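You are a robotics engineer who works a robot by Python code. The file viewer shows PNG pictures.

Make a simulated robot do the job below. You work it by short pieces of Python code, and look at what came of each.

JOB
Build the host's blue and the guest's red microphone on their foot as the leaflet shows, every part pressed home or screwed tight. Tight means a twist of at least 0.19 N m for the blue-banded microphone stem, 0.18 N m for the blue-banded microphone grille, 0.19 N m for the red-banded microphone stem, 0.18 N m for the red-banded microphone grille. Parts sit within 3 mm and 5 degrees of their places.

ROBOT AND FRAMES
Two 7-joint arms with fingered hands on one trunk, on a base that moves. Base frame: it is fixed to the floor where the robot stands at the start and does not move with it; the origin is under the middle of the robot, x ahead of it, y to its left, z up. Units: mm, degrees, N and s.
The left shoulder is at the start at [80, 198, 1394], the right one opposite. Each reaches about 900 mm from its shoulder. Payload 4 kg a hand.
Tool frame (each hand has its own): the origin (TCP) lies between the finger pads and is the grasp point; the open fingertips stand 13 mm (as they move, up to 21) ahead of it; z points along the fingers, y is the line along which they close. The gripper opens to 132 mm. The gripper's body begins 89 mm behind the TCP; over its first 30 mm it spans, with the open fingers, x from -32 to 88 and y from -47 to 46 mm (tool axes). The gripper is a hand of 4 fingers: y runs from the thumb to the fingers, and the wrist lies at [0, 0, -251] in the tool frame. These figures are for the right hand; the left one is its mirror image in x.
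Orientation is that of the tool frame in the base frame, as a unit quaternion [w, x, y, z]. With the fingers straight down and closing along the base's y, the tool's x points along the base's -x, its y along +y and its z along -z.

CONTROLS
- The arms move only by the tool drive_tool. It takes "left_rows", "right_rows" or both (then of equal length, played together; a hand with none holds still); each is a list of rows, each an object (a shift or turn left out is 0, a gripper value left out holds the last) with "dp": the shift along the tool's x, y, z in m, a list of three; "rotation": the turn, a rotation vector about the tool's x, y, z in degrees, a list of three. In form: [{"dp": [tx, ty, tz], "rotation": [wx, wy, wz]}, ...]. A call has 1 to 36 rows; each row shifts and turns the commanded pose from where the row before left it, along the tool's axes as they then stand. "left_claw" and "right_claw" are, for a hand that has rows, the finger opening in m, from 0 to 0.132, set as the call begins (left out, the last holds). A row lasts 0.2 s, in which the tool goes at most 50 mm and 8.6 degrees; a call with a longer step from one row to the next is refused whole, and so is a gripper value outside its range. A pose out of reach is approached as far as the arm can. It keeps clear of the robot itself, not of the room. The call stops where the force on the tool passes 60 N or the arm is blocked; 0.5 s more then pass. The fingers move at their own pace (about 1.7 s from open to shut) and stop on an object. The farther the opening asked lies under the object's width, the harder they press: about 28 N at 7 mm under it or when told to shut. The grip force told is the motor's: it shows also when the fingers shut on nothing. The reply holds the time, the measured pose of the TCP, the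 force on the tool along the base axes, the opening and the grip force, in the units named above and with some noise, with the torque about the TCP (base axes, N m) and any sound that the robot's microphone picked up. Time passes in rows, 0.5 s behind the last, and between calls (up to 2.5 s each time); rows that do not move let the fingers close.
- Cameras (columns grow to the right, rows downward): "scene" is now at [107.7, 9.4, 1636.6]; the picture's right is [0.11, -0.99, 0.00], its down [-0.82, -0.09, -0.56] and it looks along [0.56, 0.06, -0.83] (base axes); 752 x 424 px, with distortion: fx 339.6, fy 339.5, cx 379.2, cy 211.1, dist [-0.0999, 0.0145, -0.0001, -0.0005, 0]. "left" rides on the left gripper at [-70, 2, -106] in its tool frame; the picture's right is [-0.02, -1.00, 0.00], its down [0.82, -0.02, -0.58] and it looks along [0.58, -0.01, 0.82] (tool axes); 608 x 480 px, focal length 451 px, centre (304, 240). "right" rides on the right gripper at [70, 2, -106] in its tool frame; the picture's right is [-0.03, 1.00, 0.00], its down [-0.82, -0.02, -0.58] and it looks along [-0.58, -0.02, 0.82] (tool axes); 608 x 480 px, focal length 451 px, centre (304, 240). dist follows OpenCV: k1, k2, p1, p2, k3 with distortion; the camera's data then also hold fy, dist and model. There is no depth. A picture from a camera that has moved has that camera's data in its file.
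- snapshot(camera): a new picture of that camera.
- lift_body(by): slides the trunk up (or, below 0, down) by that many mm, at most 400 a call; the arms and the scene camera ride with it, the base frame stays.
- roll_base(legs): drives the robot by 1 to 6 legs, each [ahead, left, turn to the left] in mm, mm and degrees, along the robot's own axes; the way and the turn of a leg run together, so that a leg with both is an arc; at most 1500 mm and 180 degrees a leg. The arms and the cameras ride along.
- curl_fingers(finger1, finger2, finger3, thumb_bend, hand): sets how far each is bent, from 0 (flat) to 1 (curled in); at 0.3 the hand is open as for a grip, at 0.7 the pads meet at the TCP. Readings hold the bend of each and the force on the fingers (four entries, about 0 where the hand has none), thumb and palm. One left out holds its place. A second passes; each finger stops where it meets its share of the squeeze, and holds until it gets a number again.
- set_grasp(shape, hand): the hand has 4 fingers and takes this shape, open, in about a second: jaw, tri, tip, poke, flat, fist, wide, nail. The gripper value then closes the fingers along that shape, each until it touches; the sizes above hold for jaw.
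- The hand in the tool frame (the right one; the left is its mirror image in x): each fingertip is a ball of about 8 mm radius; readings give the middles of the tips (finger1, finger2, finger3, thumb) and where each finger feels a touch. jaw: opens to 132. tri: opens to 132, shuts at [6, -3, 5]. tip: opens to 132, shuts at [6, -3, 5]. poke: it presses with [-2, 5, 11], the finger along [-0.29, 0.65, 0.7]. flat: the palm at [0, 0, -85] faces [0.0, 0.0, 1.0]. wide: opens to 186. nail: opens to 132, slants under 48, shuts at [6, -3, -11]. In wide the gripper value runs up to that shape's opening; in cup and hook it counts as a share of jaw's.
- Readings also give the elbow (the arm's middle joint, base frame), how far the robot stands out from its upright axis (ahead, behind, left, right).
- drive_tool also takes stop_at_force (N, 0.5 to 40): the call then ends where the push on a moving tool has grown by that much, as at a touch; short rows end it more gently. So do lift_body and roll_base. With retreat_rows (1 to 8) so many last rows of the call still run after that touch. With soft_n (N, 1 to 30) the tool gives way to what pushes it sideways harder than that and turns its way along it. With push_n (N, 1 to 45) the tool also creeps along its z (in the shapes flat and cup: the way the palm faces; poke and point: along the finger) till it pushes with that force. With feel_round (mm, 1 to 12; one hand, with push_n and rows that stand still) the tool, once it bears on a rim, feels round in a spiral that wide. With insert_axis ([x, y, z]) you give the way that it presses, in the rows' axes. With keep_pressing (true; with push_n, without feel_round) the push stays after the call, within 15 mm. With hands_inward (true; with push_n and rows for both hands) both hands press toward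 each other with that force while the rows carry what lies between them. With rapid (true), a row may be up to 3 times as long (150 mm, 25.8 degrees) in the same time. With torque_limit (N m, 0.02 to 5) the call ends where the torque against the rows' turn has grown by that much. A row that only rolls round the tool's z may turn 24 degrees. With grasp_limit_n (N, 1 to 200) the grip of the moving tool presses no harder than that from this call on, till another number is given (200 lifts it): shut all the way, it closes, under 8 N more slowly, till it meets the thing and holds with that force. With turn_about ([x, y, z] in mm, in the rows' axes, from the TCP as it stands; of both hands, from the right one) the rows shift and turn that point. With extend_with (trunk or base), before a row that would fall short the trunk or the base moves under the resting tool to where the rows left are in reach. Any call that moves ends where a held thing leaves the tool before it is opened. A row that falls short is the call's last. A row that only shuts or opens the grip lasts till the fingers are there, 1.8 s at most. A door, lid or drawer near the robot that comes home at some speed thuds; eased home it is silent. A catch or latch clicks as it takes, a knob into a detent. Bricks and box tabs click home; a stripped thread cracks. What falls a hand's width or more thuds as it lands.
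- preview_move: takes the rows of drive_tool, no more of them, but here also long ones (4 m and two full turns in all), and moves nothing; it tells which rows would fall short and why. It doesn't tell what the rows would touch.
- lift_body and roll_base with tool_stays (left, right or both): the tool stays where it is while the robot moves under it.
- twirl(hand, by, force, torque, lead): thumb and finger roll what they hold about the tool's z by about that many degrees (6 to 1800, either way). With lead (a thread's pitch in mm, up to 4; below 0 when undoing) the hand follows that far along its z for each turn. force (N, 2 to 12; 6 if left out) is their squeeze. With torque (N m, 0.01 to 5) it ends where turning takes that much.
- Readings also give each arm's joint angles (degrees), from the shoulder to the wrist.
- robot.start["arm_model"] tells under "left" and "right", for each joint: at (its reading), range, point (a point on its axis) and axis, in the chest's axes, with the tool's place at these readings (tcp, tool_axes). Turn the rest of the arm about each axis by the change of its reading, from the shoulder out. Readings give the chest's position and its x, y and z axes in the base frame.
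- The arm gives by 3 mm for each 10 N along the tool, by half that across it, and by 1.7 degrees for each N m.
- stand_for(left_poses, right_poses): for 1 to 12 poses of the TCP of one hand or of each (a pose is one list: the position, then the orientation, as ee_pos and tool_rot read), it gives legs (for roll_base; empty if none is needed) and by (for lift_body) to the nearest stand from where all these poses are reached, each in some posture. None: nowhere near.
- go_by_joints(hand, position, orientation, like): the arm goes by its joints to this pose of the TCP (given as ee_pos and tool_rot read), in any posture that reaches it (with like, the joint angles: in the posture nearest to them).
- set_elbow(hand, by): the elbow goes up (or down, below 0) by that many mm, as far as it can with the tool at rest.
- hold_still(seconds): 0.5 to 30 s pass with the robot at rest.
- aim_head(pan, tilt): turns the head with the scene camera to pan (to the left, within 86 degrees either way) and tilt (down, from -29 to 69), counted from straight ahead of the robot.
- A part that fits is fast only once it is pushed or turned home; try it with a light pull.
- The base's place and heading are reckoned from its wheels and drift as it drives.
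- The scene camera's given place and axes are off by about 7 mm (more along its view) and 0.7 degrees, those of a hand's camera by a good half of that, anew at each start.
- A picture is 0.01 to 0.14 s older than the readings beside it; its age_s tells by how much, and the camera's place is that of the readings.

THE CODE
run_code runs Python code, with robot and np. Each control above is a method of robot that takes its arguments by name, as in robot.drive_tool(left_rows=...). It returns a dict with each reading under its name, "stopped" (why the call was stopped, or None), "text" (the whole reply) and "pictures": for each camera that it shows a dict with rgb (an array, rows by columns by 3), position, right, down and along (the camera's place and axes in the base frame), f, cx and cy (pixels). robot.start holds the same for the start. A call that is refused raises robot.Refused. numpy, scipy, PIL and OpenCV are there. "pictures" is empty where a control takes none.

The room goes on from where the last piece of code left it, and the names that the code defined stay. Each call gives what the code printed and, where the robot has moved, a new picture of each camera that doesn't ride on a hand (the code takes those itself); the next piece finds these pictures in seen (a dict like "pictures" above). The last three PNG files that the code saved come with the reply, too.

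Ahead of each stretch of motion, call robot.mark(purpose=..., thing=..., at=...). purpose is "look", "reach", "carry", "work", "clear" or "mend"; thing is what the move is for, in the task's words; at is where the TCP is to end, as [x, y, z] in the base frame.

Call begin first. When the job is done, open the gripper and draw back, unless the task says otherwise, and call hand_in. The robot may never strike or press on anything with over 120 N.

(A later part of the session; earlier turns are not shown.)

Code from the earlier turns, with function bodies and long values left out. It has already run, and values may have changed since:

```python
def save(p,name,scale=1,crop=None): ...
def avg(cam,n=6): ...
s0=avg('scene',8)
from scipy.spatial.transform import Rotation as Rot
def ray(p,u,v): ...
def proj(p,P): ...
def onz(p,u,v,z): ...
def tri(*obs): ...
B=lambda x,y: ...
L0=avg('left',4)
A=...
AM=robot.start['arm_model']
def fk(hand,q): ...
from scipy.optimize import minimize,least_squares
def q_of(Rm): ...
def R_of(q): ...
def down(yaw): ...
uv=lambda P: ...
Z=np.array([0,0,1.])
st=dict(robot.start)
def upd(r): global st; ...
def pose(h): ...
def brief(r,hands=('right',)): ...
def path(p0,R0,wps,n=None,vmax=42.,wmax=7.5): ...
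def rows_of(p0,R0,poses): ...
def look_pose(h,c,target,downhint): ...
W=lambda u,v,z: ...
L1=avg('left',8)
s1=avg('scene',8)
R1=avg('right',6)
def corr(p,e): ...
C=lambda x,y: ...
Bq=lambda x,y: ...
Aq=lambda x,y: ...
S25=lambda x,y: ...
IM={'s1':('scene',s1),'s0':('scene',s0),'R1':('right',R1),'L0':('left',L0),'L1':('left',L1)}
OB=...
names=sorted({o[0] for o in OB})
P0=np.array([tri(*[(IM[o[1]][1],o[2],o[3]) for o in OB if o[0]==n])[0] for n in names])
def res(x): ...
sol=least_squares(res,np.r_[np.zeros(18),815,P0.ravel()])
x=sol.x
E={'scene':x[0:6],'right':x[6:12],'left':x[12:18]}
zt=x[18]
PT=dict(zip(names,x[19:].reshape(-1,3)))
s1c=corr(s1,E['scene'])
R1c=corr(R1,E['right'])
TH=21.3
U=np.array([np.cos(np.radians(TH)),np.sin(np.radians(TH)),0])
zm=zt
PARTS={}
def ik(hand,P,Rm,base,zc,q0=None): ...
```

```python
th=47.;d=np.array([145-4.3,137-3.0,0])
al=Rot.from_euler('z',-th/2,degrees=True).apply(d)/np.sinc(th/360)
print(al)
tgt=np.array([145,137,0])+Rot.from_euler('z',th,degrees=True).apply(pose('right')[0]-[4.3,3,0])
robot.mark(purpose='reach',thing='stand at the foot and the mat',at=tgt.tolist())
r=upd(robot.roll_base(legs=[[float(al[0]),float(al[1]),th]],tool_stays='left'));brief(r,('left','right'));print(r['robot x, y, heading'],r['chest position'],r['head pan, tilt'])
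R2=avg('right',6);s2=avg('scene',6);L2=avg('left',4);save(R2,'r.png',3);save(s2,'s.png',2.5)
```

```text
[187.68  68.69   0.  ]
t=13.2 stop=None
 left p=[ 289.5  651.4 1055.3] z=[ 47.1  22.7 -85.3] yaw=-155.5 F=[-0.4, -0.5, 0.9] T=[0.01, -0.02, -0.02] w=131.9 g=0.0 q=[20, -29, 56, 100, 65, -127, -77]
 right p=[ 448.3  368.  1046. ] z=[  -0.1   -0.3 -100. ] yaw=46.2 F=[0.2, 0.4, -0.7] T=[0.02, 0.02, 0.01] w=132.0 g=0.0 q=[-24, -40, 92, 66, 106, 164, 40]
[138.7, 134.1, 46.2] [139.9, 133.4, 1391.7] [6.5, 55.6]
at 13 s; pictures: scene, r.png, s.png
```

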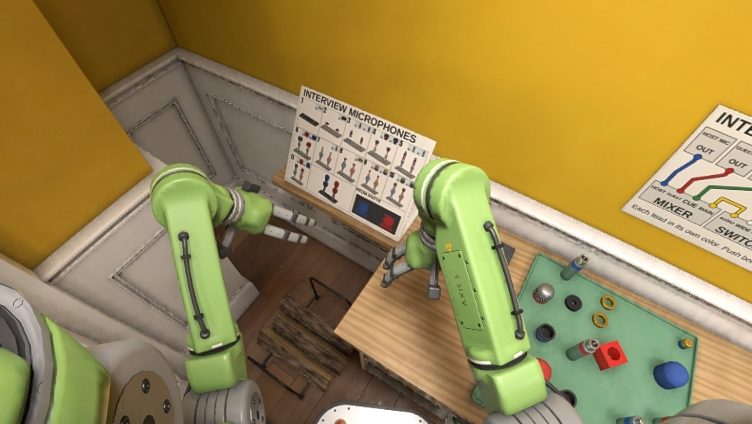

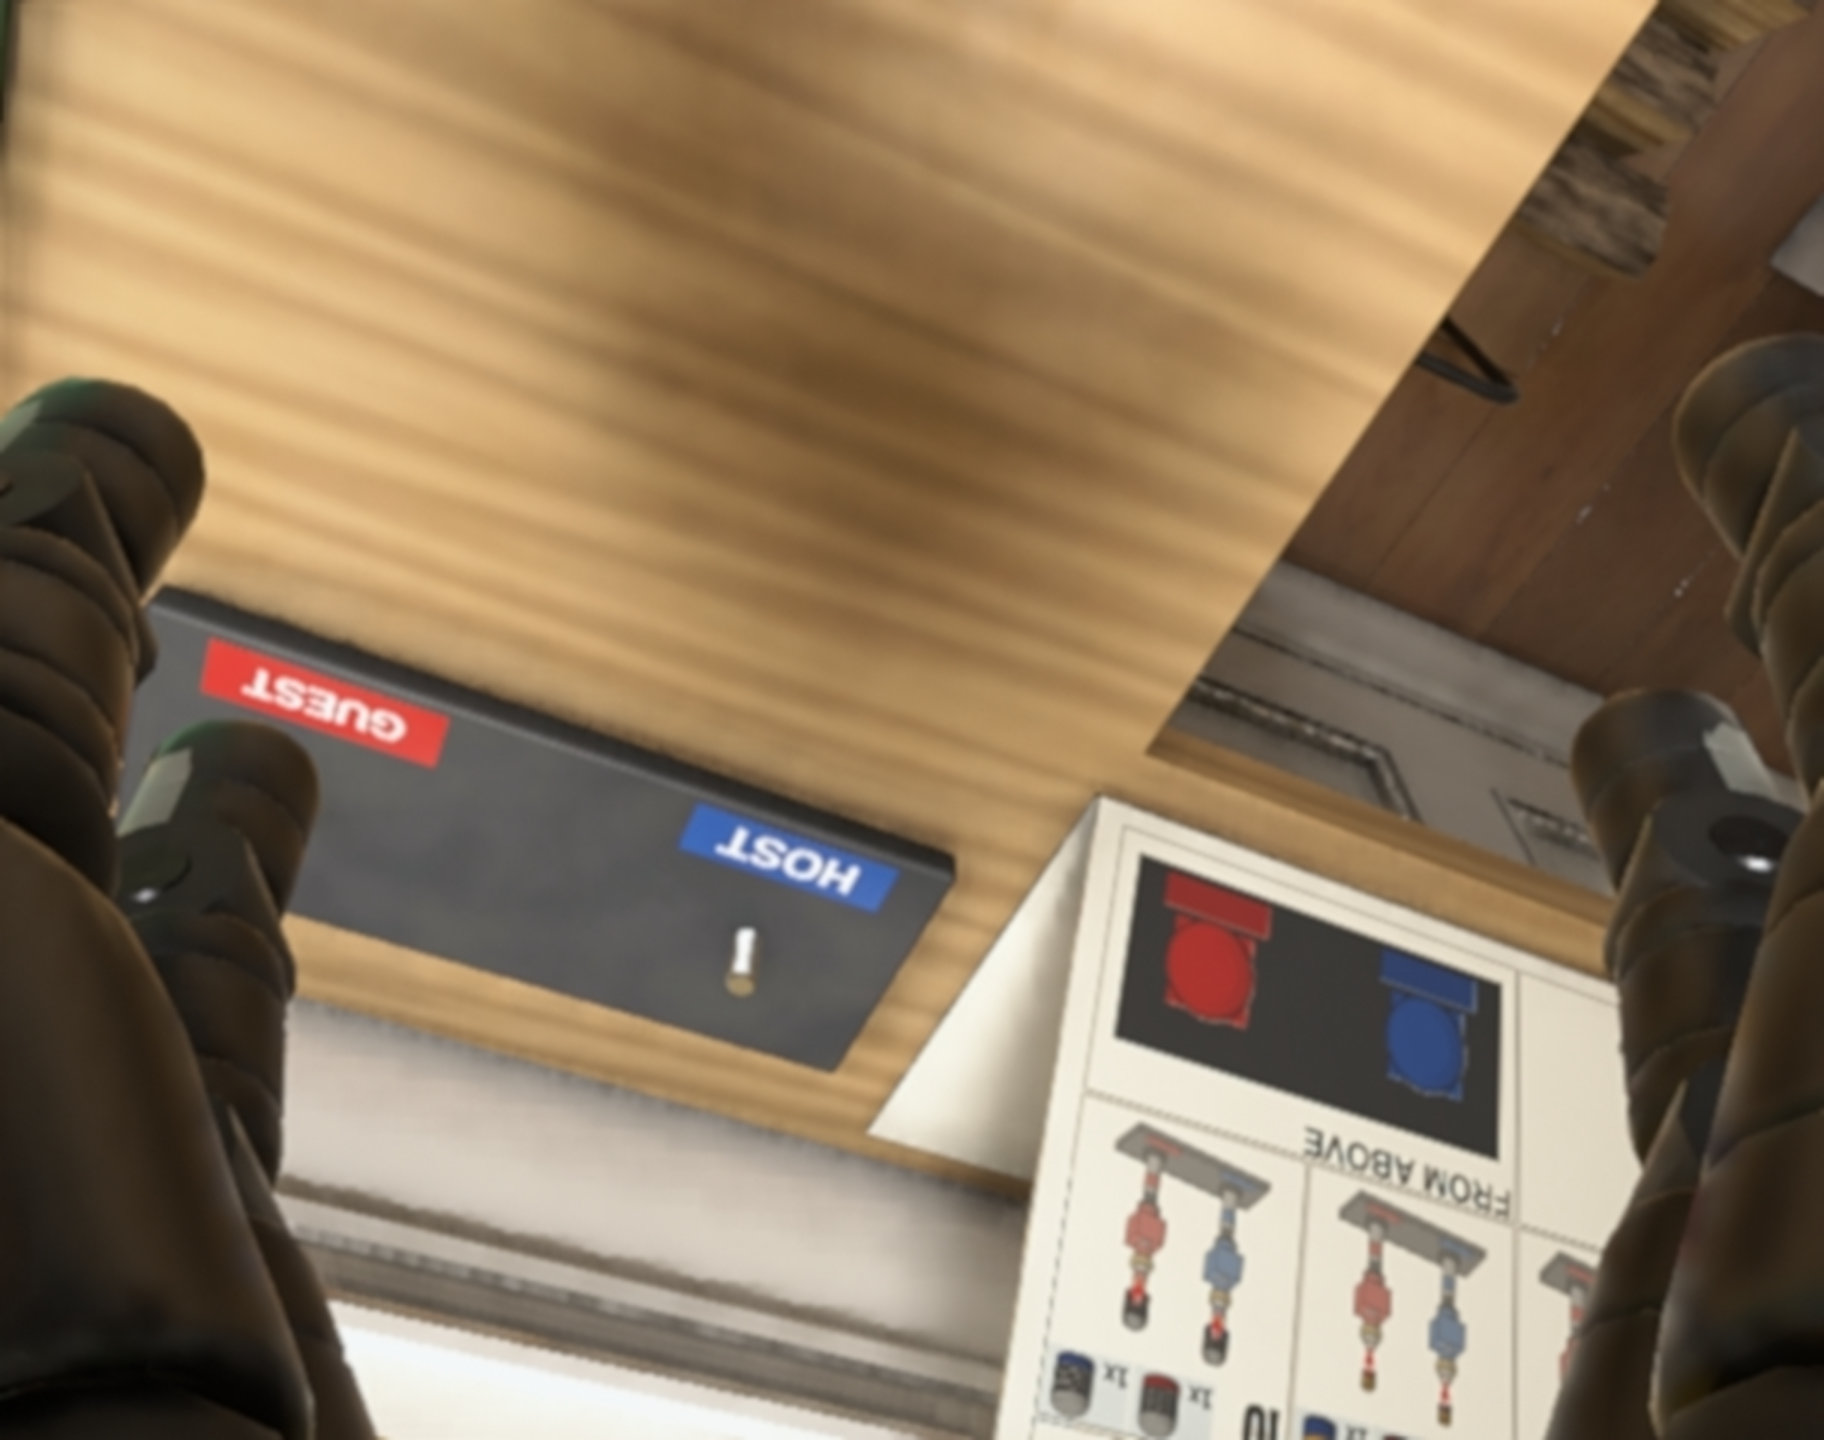

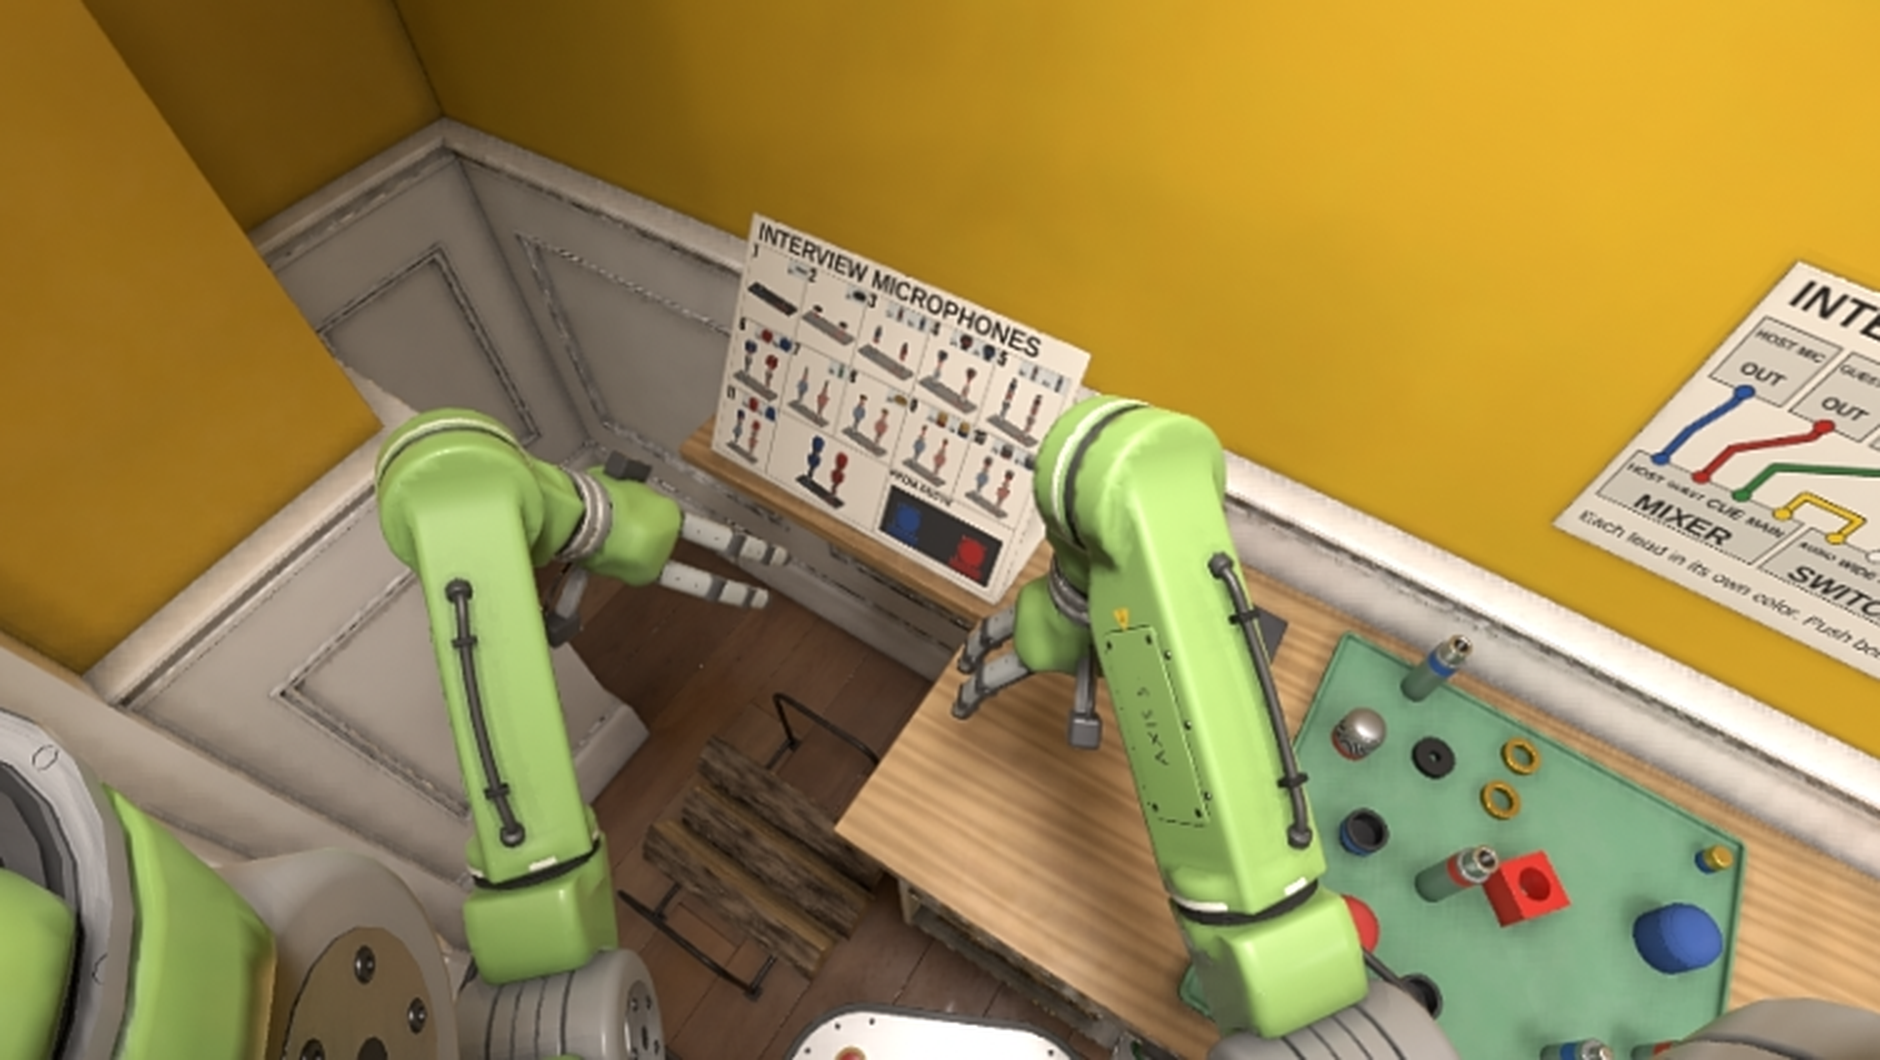

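```python
robot.mark(purpose='look',thing='mat and foot')
r=upd(robot.aim_head(pan=-30,tilt=60))
robot.mark(purpose='reach',thing='washer',at=[803,148,815])
r=upd(robot.set_grasp(shape='nail',hand='right'));brief(r);print(r['right_fingertips'],r['right_bend'])
R2n=avg('right',3);s3=avg('scene',6);save(R2n,'r.png',2);save(s3,'s.png',2.5)
```

```text
t=15.5 stop=None
 right p=[ 448.2  367.6 1046.1] z=[  -0.2   -0.1 -100. ] yaw=46.2 F=[0.0, 0.2, 0.0] T=[-0.01, -0.03, -0.03] w=132.0 g=0.1 q=[-24, -40, 92, 66, 106, 164, 40]
[[17.7, 73.8, 5.1], [-17.8, 74.4, 5.0], [-18.2, -74.0, 4.5], [17.4, -74.5, 5.5]] [0.3, 0.3, 0.3, 0.3]
at 15 s; pictures: scene, r.png, s.png
```

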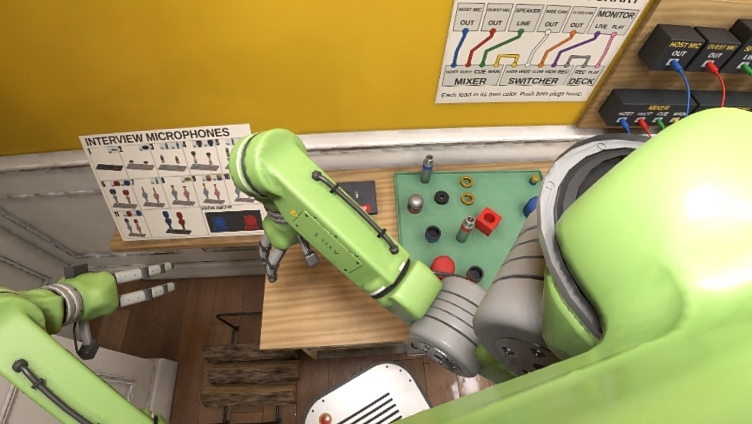

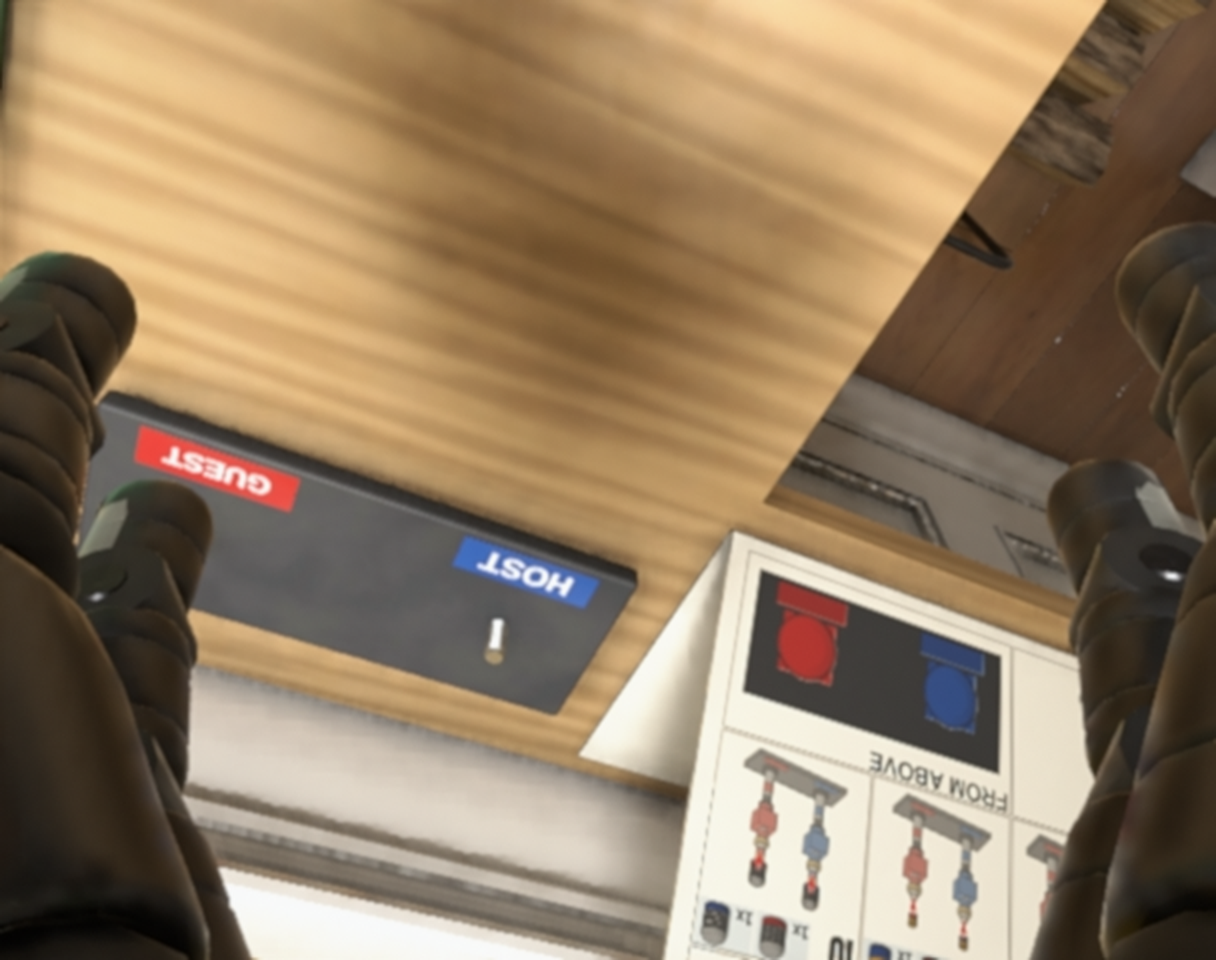

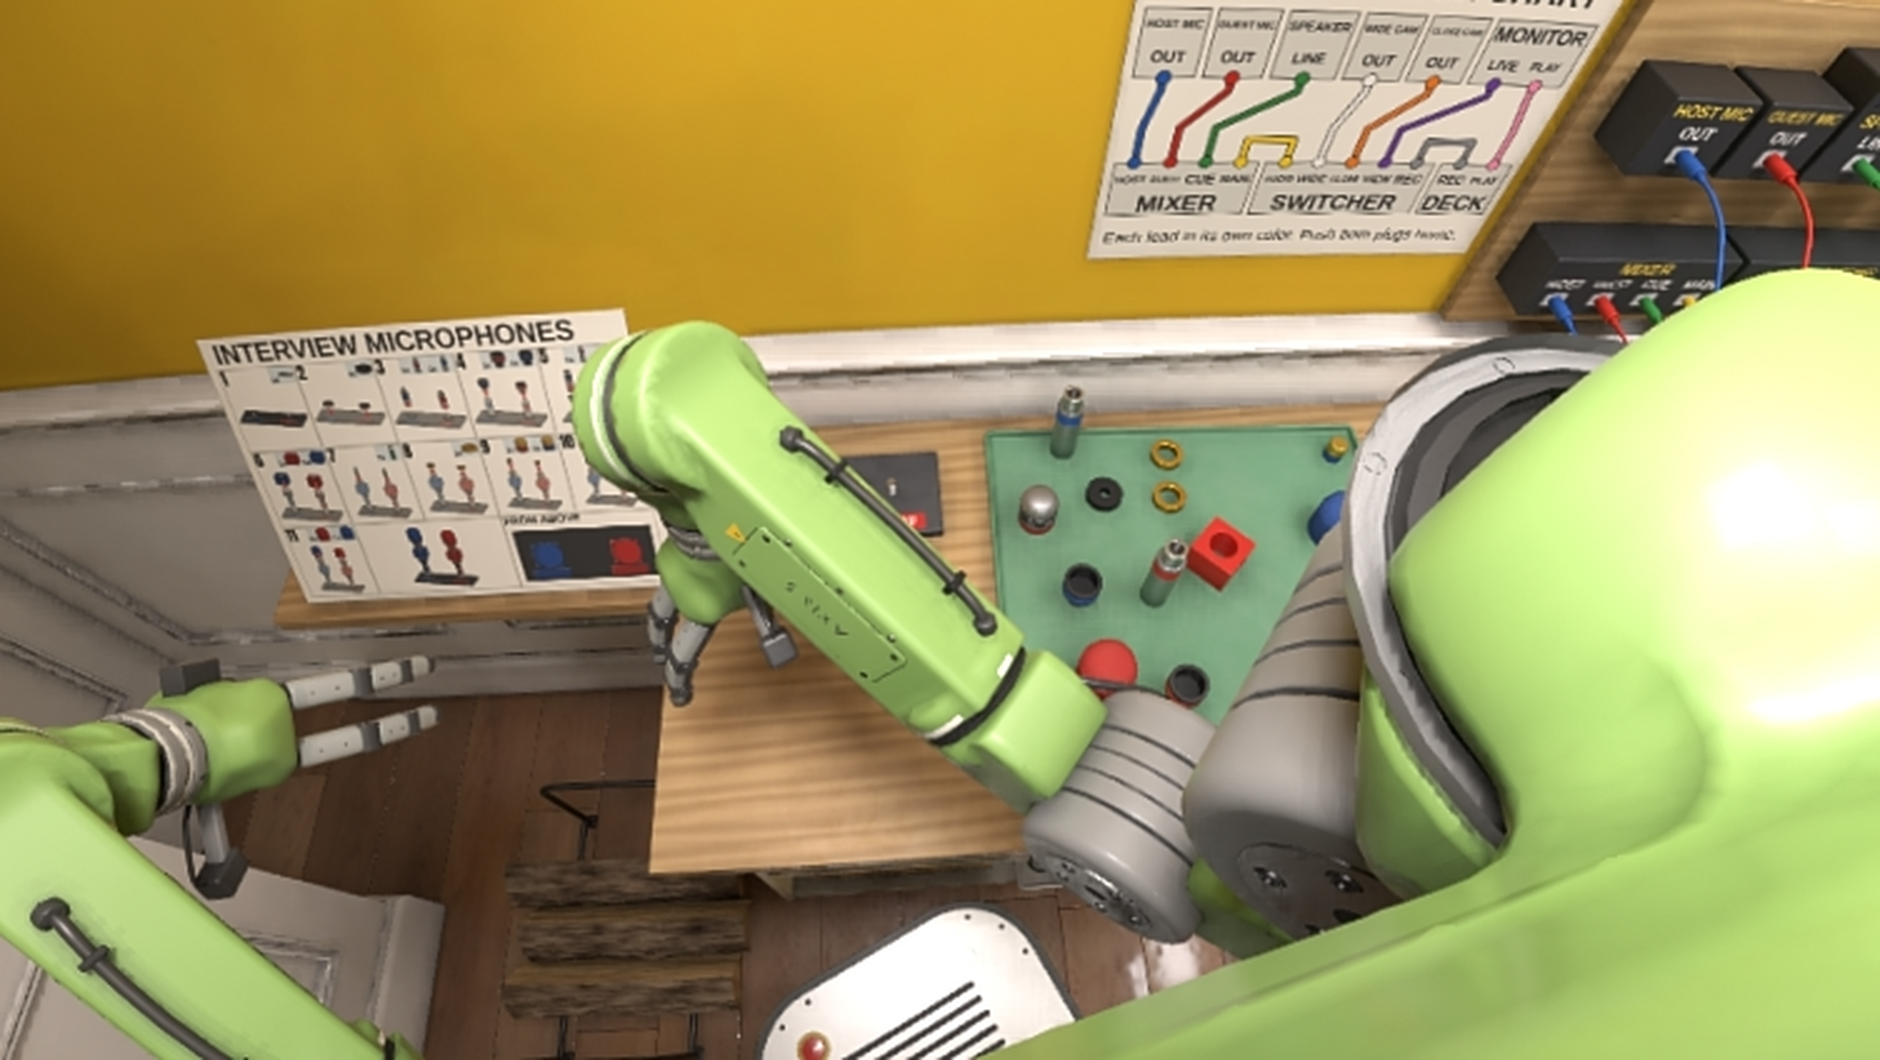

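```python
def move(wps,hand='right',claw=None,other=None,n=None,vmax=42.,extra=0,prev=False,start=None,**kw):
    p0,R0_=start or pose(hand);ps=path(p0,R0_,wps,n=n,vmax=vmax)
    a={}
    if other:
        oh='left' if hand=='right' else 'right';q0,Q0=pose(oh);os_=path(q0,Q0,other,n=len(ps))
        if len(os_)>len(ps): ps=path(p0,R0_,wps,n=len(os_))
        while len(os_)<len(ps): os_.append(os_[-1])
        while len(ps)<len(os_): ps.append(ps[-1])
        a[oh+'_rows']=rows_of(q0,Q0,os_+[os_[-1]]*extra)
    a[hand+'_rows']=rows_of(p0,R0_,ps+[ps[-1]]*extra)
    if prev: print(robot.preview_move(**a)['text']);return
    if claw is not None: a[hand+'_claw']=claw/1000
    r=upd(robot.drive_tool(**a,**kw));brief(r,('left','right') if other else (hand,));return r
pl,Rl=look_pose('left',W(505,300,950),W(817,163,915),Z);print(uv(pl),Rl)
tg=(W(620,10,1005),down(TH))
move([tg],other=[(pl,Rl)],prev=True)
```

```text
[620.33 250.02 932.  ] [[ 0.66 -0.06  0.75]
 [-0.05 -1.   -0.03]
 [ 0.75 -0.02 -0.66]]
right hand would fall short: row 8 (row 8: the arm would meet the robot's body; short by 11.0 mm and 1.0 degrees; no clear posture reaches the last pose from here; it does with the base 0.0 mm ahead and 100.0 to the left; it does with the tool turned by [-14.0, -5.0, 0.0] degrees about the base axes; with extend_with the robot looks for a place from which the rows are in reach)
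left fingertips at the last pose, as now bent (base frame): [[475.0, 385.0, 913.0], [499.0, 383.0, 940.0], [508.0, 531.0, 943.0], [484.0, 533.0, 916.0]]
right fingertips at the last pose, as now bent (base frame): [[530.0, 297.0, 1001.0], [563.0, 310.0, 1001.0], [617.0, 172.0, 1001.0], [584.0, 159.0, 1001.0]]
at 15 s; pictures: scene
```

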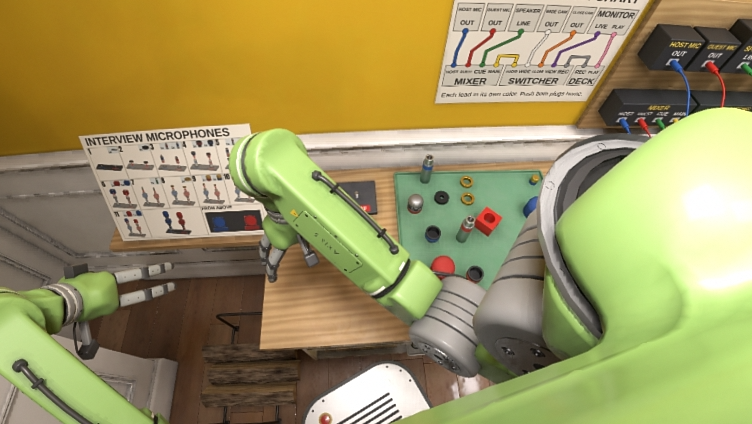

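```python
def pv(wps,hand='right'):
    p0,R0_=pose(hand);r=robot.preview_move(**{hand+'_rows':rows_of(p0,R0_,wps)})
    return r['text'].split('\n')[0][:330]
for k in PARTS:
    for dz in (0,):
        P=PARTS[k].copy();P[2]=max(812,P[2]-15);P1=P.copy();P1[2]=940
        print(k,pv([(W(720,50,980),down(TH)),(P1,down(TH)),(P,down(TH))]))
for z in (1000,1100):
    for k in ('studB','studR'):
        P=PARTS[k].copy();P[2]=z;print(k,z,pv([(P,down(TH))]))
```

```text
washA every row is in reach
ring1 every row is in reach
ring2 every row is in reach
bodyR every row is in reach
cupR right hand would fall short: row 2 (row 2: the arm would meet the robot's body; short by 121.0 mm and 0.0 degrees; another posture of the arm reaches the last pose; with extend_with the robot looks for a place from which the rows are in reach)
cupB every row is in reach
capR right hand would fall short: row 2 (row 2: the arm would meet the robot's body; short by 136.0 mm and 0.0 degrees; another posture of the arm reaches the last pose; with extend_with the robot looks for a place from which the rows are in reach)
cubeR every row is in reach
washB right hand would fall short: row 2 (row 2: the arm would meet the robot's body; short by 263.0 mm and 0.0 degrees; another posture of the arm reaches the last pose; with extend_with the robot looks for a place from which the rows are in reach)
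batB right hand would fall short: row 2 (row 2: the arm would meet the robot's body; short by 232.0 mm and 0.0 degrees; another posture of the arm reaches the last pose; with extend_with the robot looks for a place from which the rows are in reach)
batA right hand would fall short: row 2 (row 2: the arm would meet the robot's body; short by 204.0 mm and 0.0 degrees; another posture of the arm reaches the last pose; with extend_with the robot looks for a place from which the rows are in reach)
stemB every row is in reach
stemR every row is in reach
cubeB every row is in reach
foamB every row is in reach
foamR right hand would fall short: row 2 (row 2: the arm would meet the robot's body; short by 90.0 mm and 0.0 degrees; another posture of the arm reaches the last pose; with extend_with the robot looks for a place from which the rows are in reach)
grilB right hand would fall short: row 2, 3 (row 2: the arm would meet the robot's body; short by 151.0 mm and 0.0 degrees; no clear posture reaches the last pose from here; it does with the base 71.0 mm ahead and 71.0 to the left; it does with the tool turned by [-14.0, -5.0, 0.0] degrees about the base axes; with extend_with the rob
capB right hand would fall short: row 2, 3 (row 2: the arm is stretched; short by 17.0 mm and 0.0 degrees; the last pose is in reach with the trunk moved by -200.0 mm; with extend_with the robot looks for a place from which the rows are in reach)
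bodyB every row is in reach
grilR every row is in reach
studB right hand would fall short: row 3 (row 3: the arm is stretched; short by 27.0 mm and 0.0 degrees; the last pose is in reach with the trunk moved by -150.0 mm; with extend_with the robot looks for a place from which the rows are in reach)
studR every row is in reach
studB 1000 every row is in reach
studR 1000 every row is in reach
studB 1100 every row is in reach
studR 1100 every row is in reach
at 15 s; pictures: scene
```

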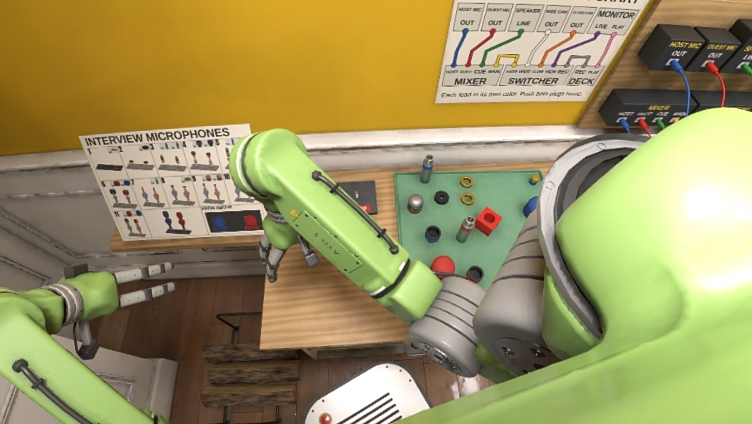

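```python
import re,time
bx,by,bh=st['robot x, y, heading'];cz=st['chest position'][2]
Rb=Rot.from_euler('z',bh,degrees=True).as_matrix();sh=np.array([bx,by,0])+Rb@[78,-198,0]
t0=time.time();INNER={}
for dz in (-360,-320,-280,-240,-200,-150):
    line=[]
    for az in (-10,10,25,40,55,70):
        d=Rot.from_euler('z',bh-az,degrees=True).apply([1,0,0]);z=cz+dz-251
        rs=list(range(450,130,-15))
        d0=Rot.from_euler('z',bh-max(az-35,-10),degrees=True).apply([1,0,0])
        wps=[(sh+d0*500+Z*(z+40),down(bh-20))]+[(sh+d*r+Z*z,down(bh-20)) for r in rs]
        t=pv(wps);m_=re.search(r'short: row (\d+)',t)
        rr=rs[-1] if not m_ else (rs[int(m_.group(1))-3] if int(m_.group(1))>2 else -1)
        INNER[dz,az]=rr;line.append(rr)
    print(dz,line)
print(time.time()-t0)
```

```text
-360 [135, 210, 195, 195, 165, 135]
-320 [135, 210, 210, 240, 195, 135]
-280 [135, 255, 240, 255, 210, 135]
-240 [135, 270, 255, 300, 240, 135]
-200 [135, 285, 285, 315, 270, 135]
-150 [135, 330, 315, 330, 285, 135]
39.49016976356506
at 15 s; pictures: scene
```

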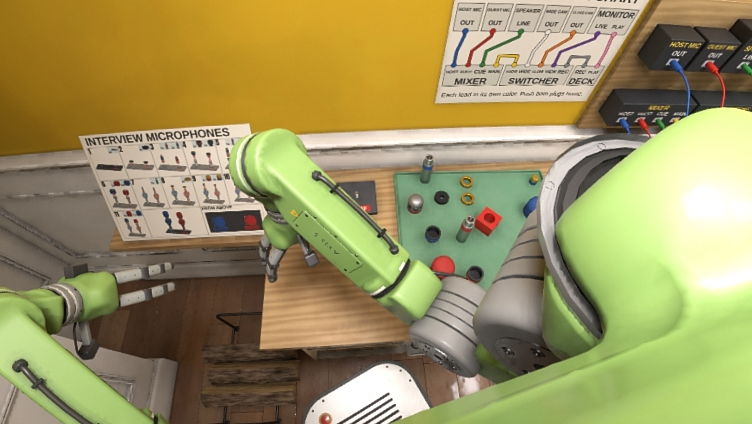

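```python
tg=(W(690,10,1030),down(TH))
robot.mark(purpose='reach',thing='washer',at=[803,148,815])
r=move([tg],other=[(pl+Z*120,Rl)],claw=46);print(r['right_fingertips'],r['right_bend'],r['chest position'])
R3=avg('right',6);L3=avg('left',6);save(R3,'r.png',3);save(L3,'l.png',2)
```

```text
t=18.2 stop=None
 left p=[ 487.3  456.9 1050.3] z=[ 75.2  -2.7 -65.9] yaw=175.2 F=[0.1, 0.8, 0.0] T=[-0.02, 0.0, -0.03] w=131.9 g=0.1 q=[-17, -27, 42, 106, 52, -94, -91]
 right p=[ 639.2  259.7 1030.3] z=[   0.2   -0.2 -100. ] yaw=21.2 F=[-0.3, 0.1, 0.4] T=[0.0, -0.01, -0.01] w=43.7 g=0.0 q=[12, -29, 84, 62, 110, 160, 33]
  left joints allow a turn about the tool's z of: [80.0, -280.0] | right joints allow a turn about the tool's z of: [140.0, -210.0]
[[17.9, 30.9, -11.5], [-17.9, 30.9, -10.8], [-18.4, -30.9, -10.4], [17.9, -30.5, -10.9]] [0.6, 0.6, 0.6, 0.43] [141.4, 132.7, 1390.8]
at 18 s; pictures: scene, r.png, l.png
```

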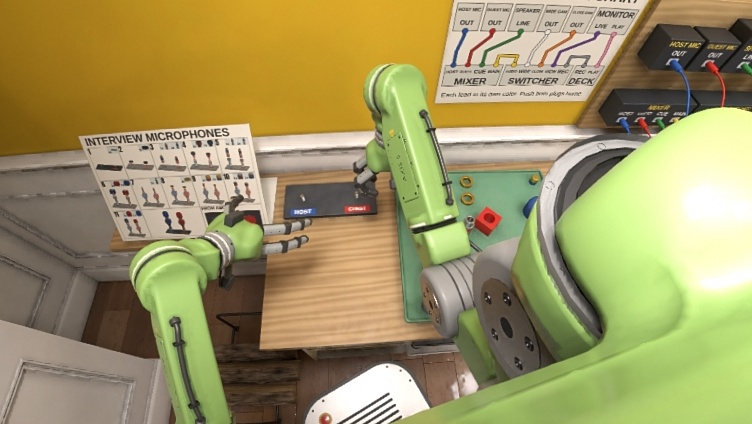

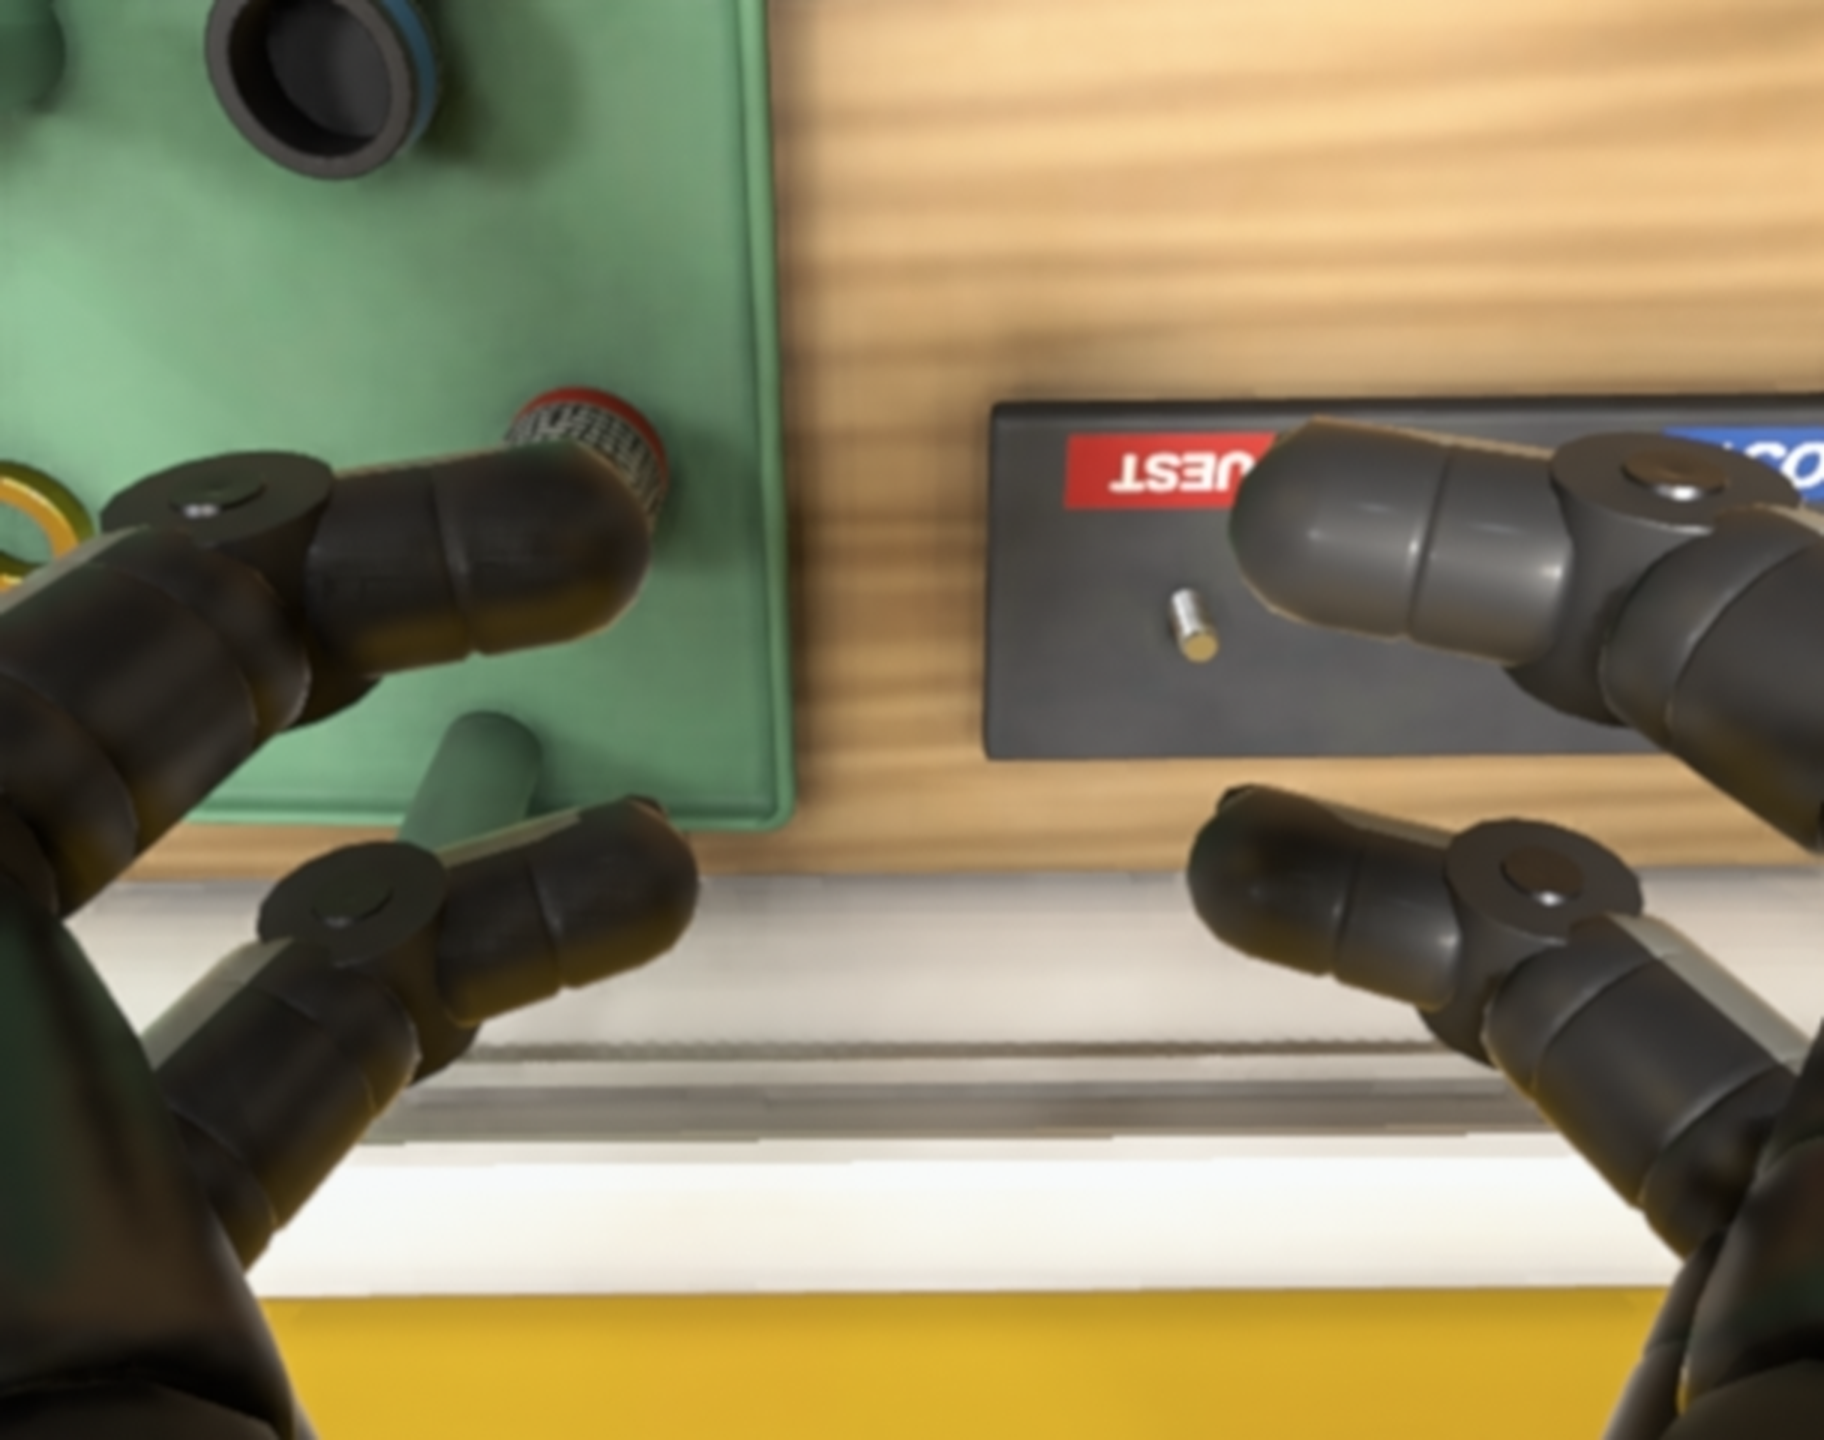

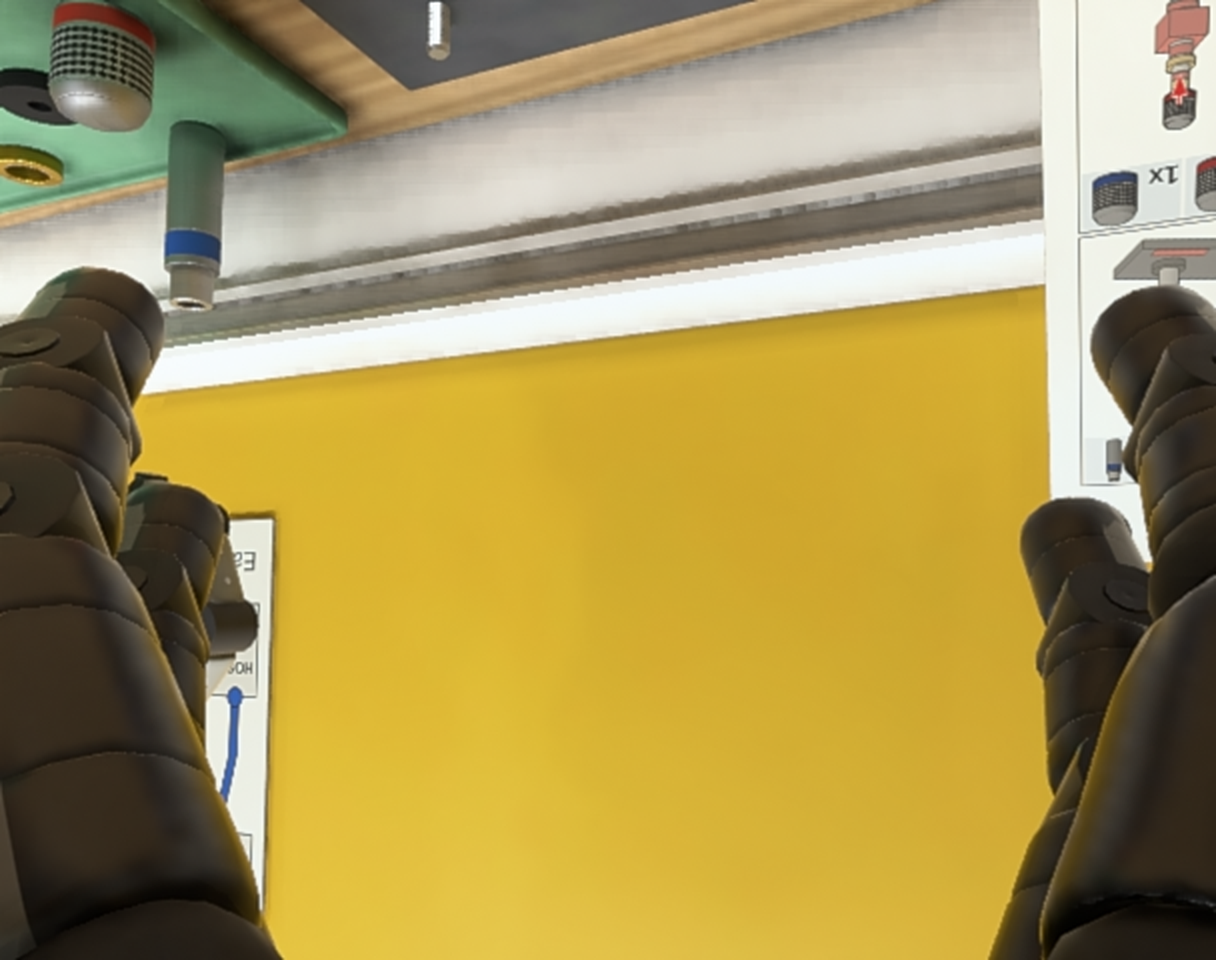

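```python
s4=avg('scene',4)
r=upd(robot.set_grasp(shape='jaw',hand='right'))
R3j=avg('right',6)
r=move([(W(785,-150,1030),down(TH))],claw=40);print(r['right_fingertips'],r['right_bend'],r['chest position'])
R4=avg('right',6);save(R3j,'q.png',3);save(R4,'r.png',3);L4=avg('left',4)
```

```text
t=20.8 stop=None
 right p=[ 785.6  146.  1030.1] z=[  -0.1    0.4 -100. ] yaw=21.3 F=[0.4, -0.7, 0.1] T=[0.01, -0.01, -0.01] w=45.1 g=0.0 q=[35, -4, 74, 42, 122, 146, 22]
  right joints allow a turn about the tool's z of: [160.0, -200.0]
[[18.3, 28.0, 5.1], [-17.9, 29.0, 4.6], [-18.2, -29.6, 5.5], [18.0, -33.3, 6.3]] [0.57, 0.57, 0.57, 0.55] [142.1, 132.7, 1394.4]
at 21 s; pictures: scene, q.png, r.png
```

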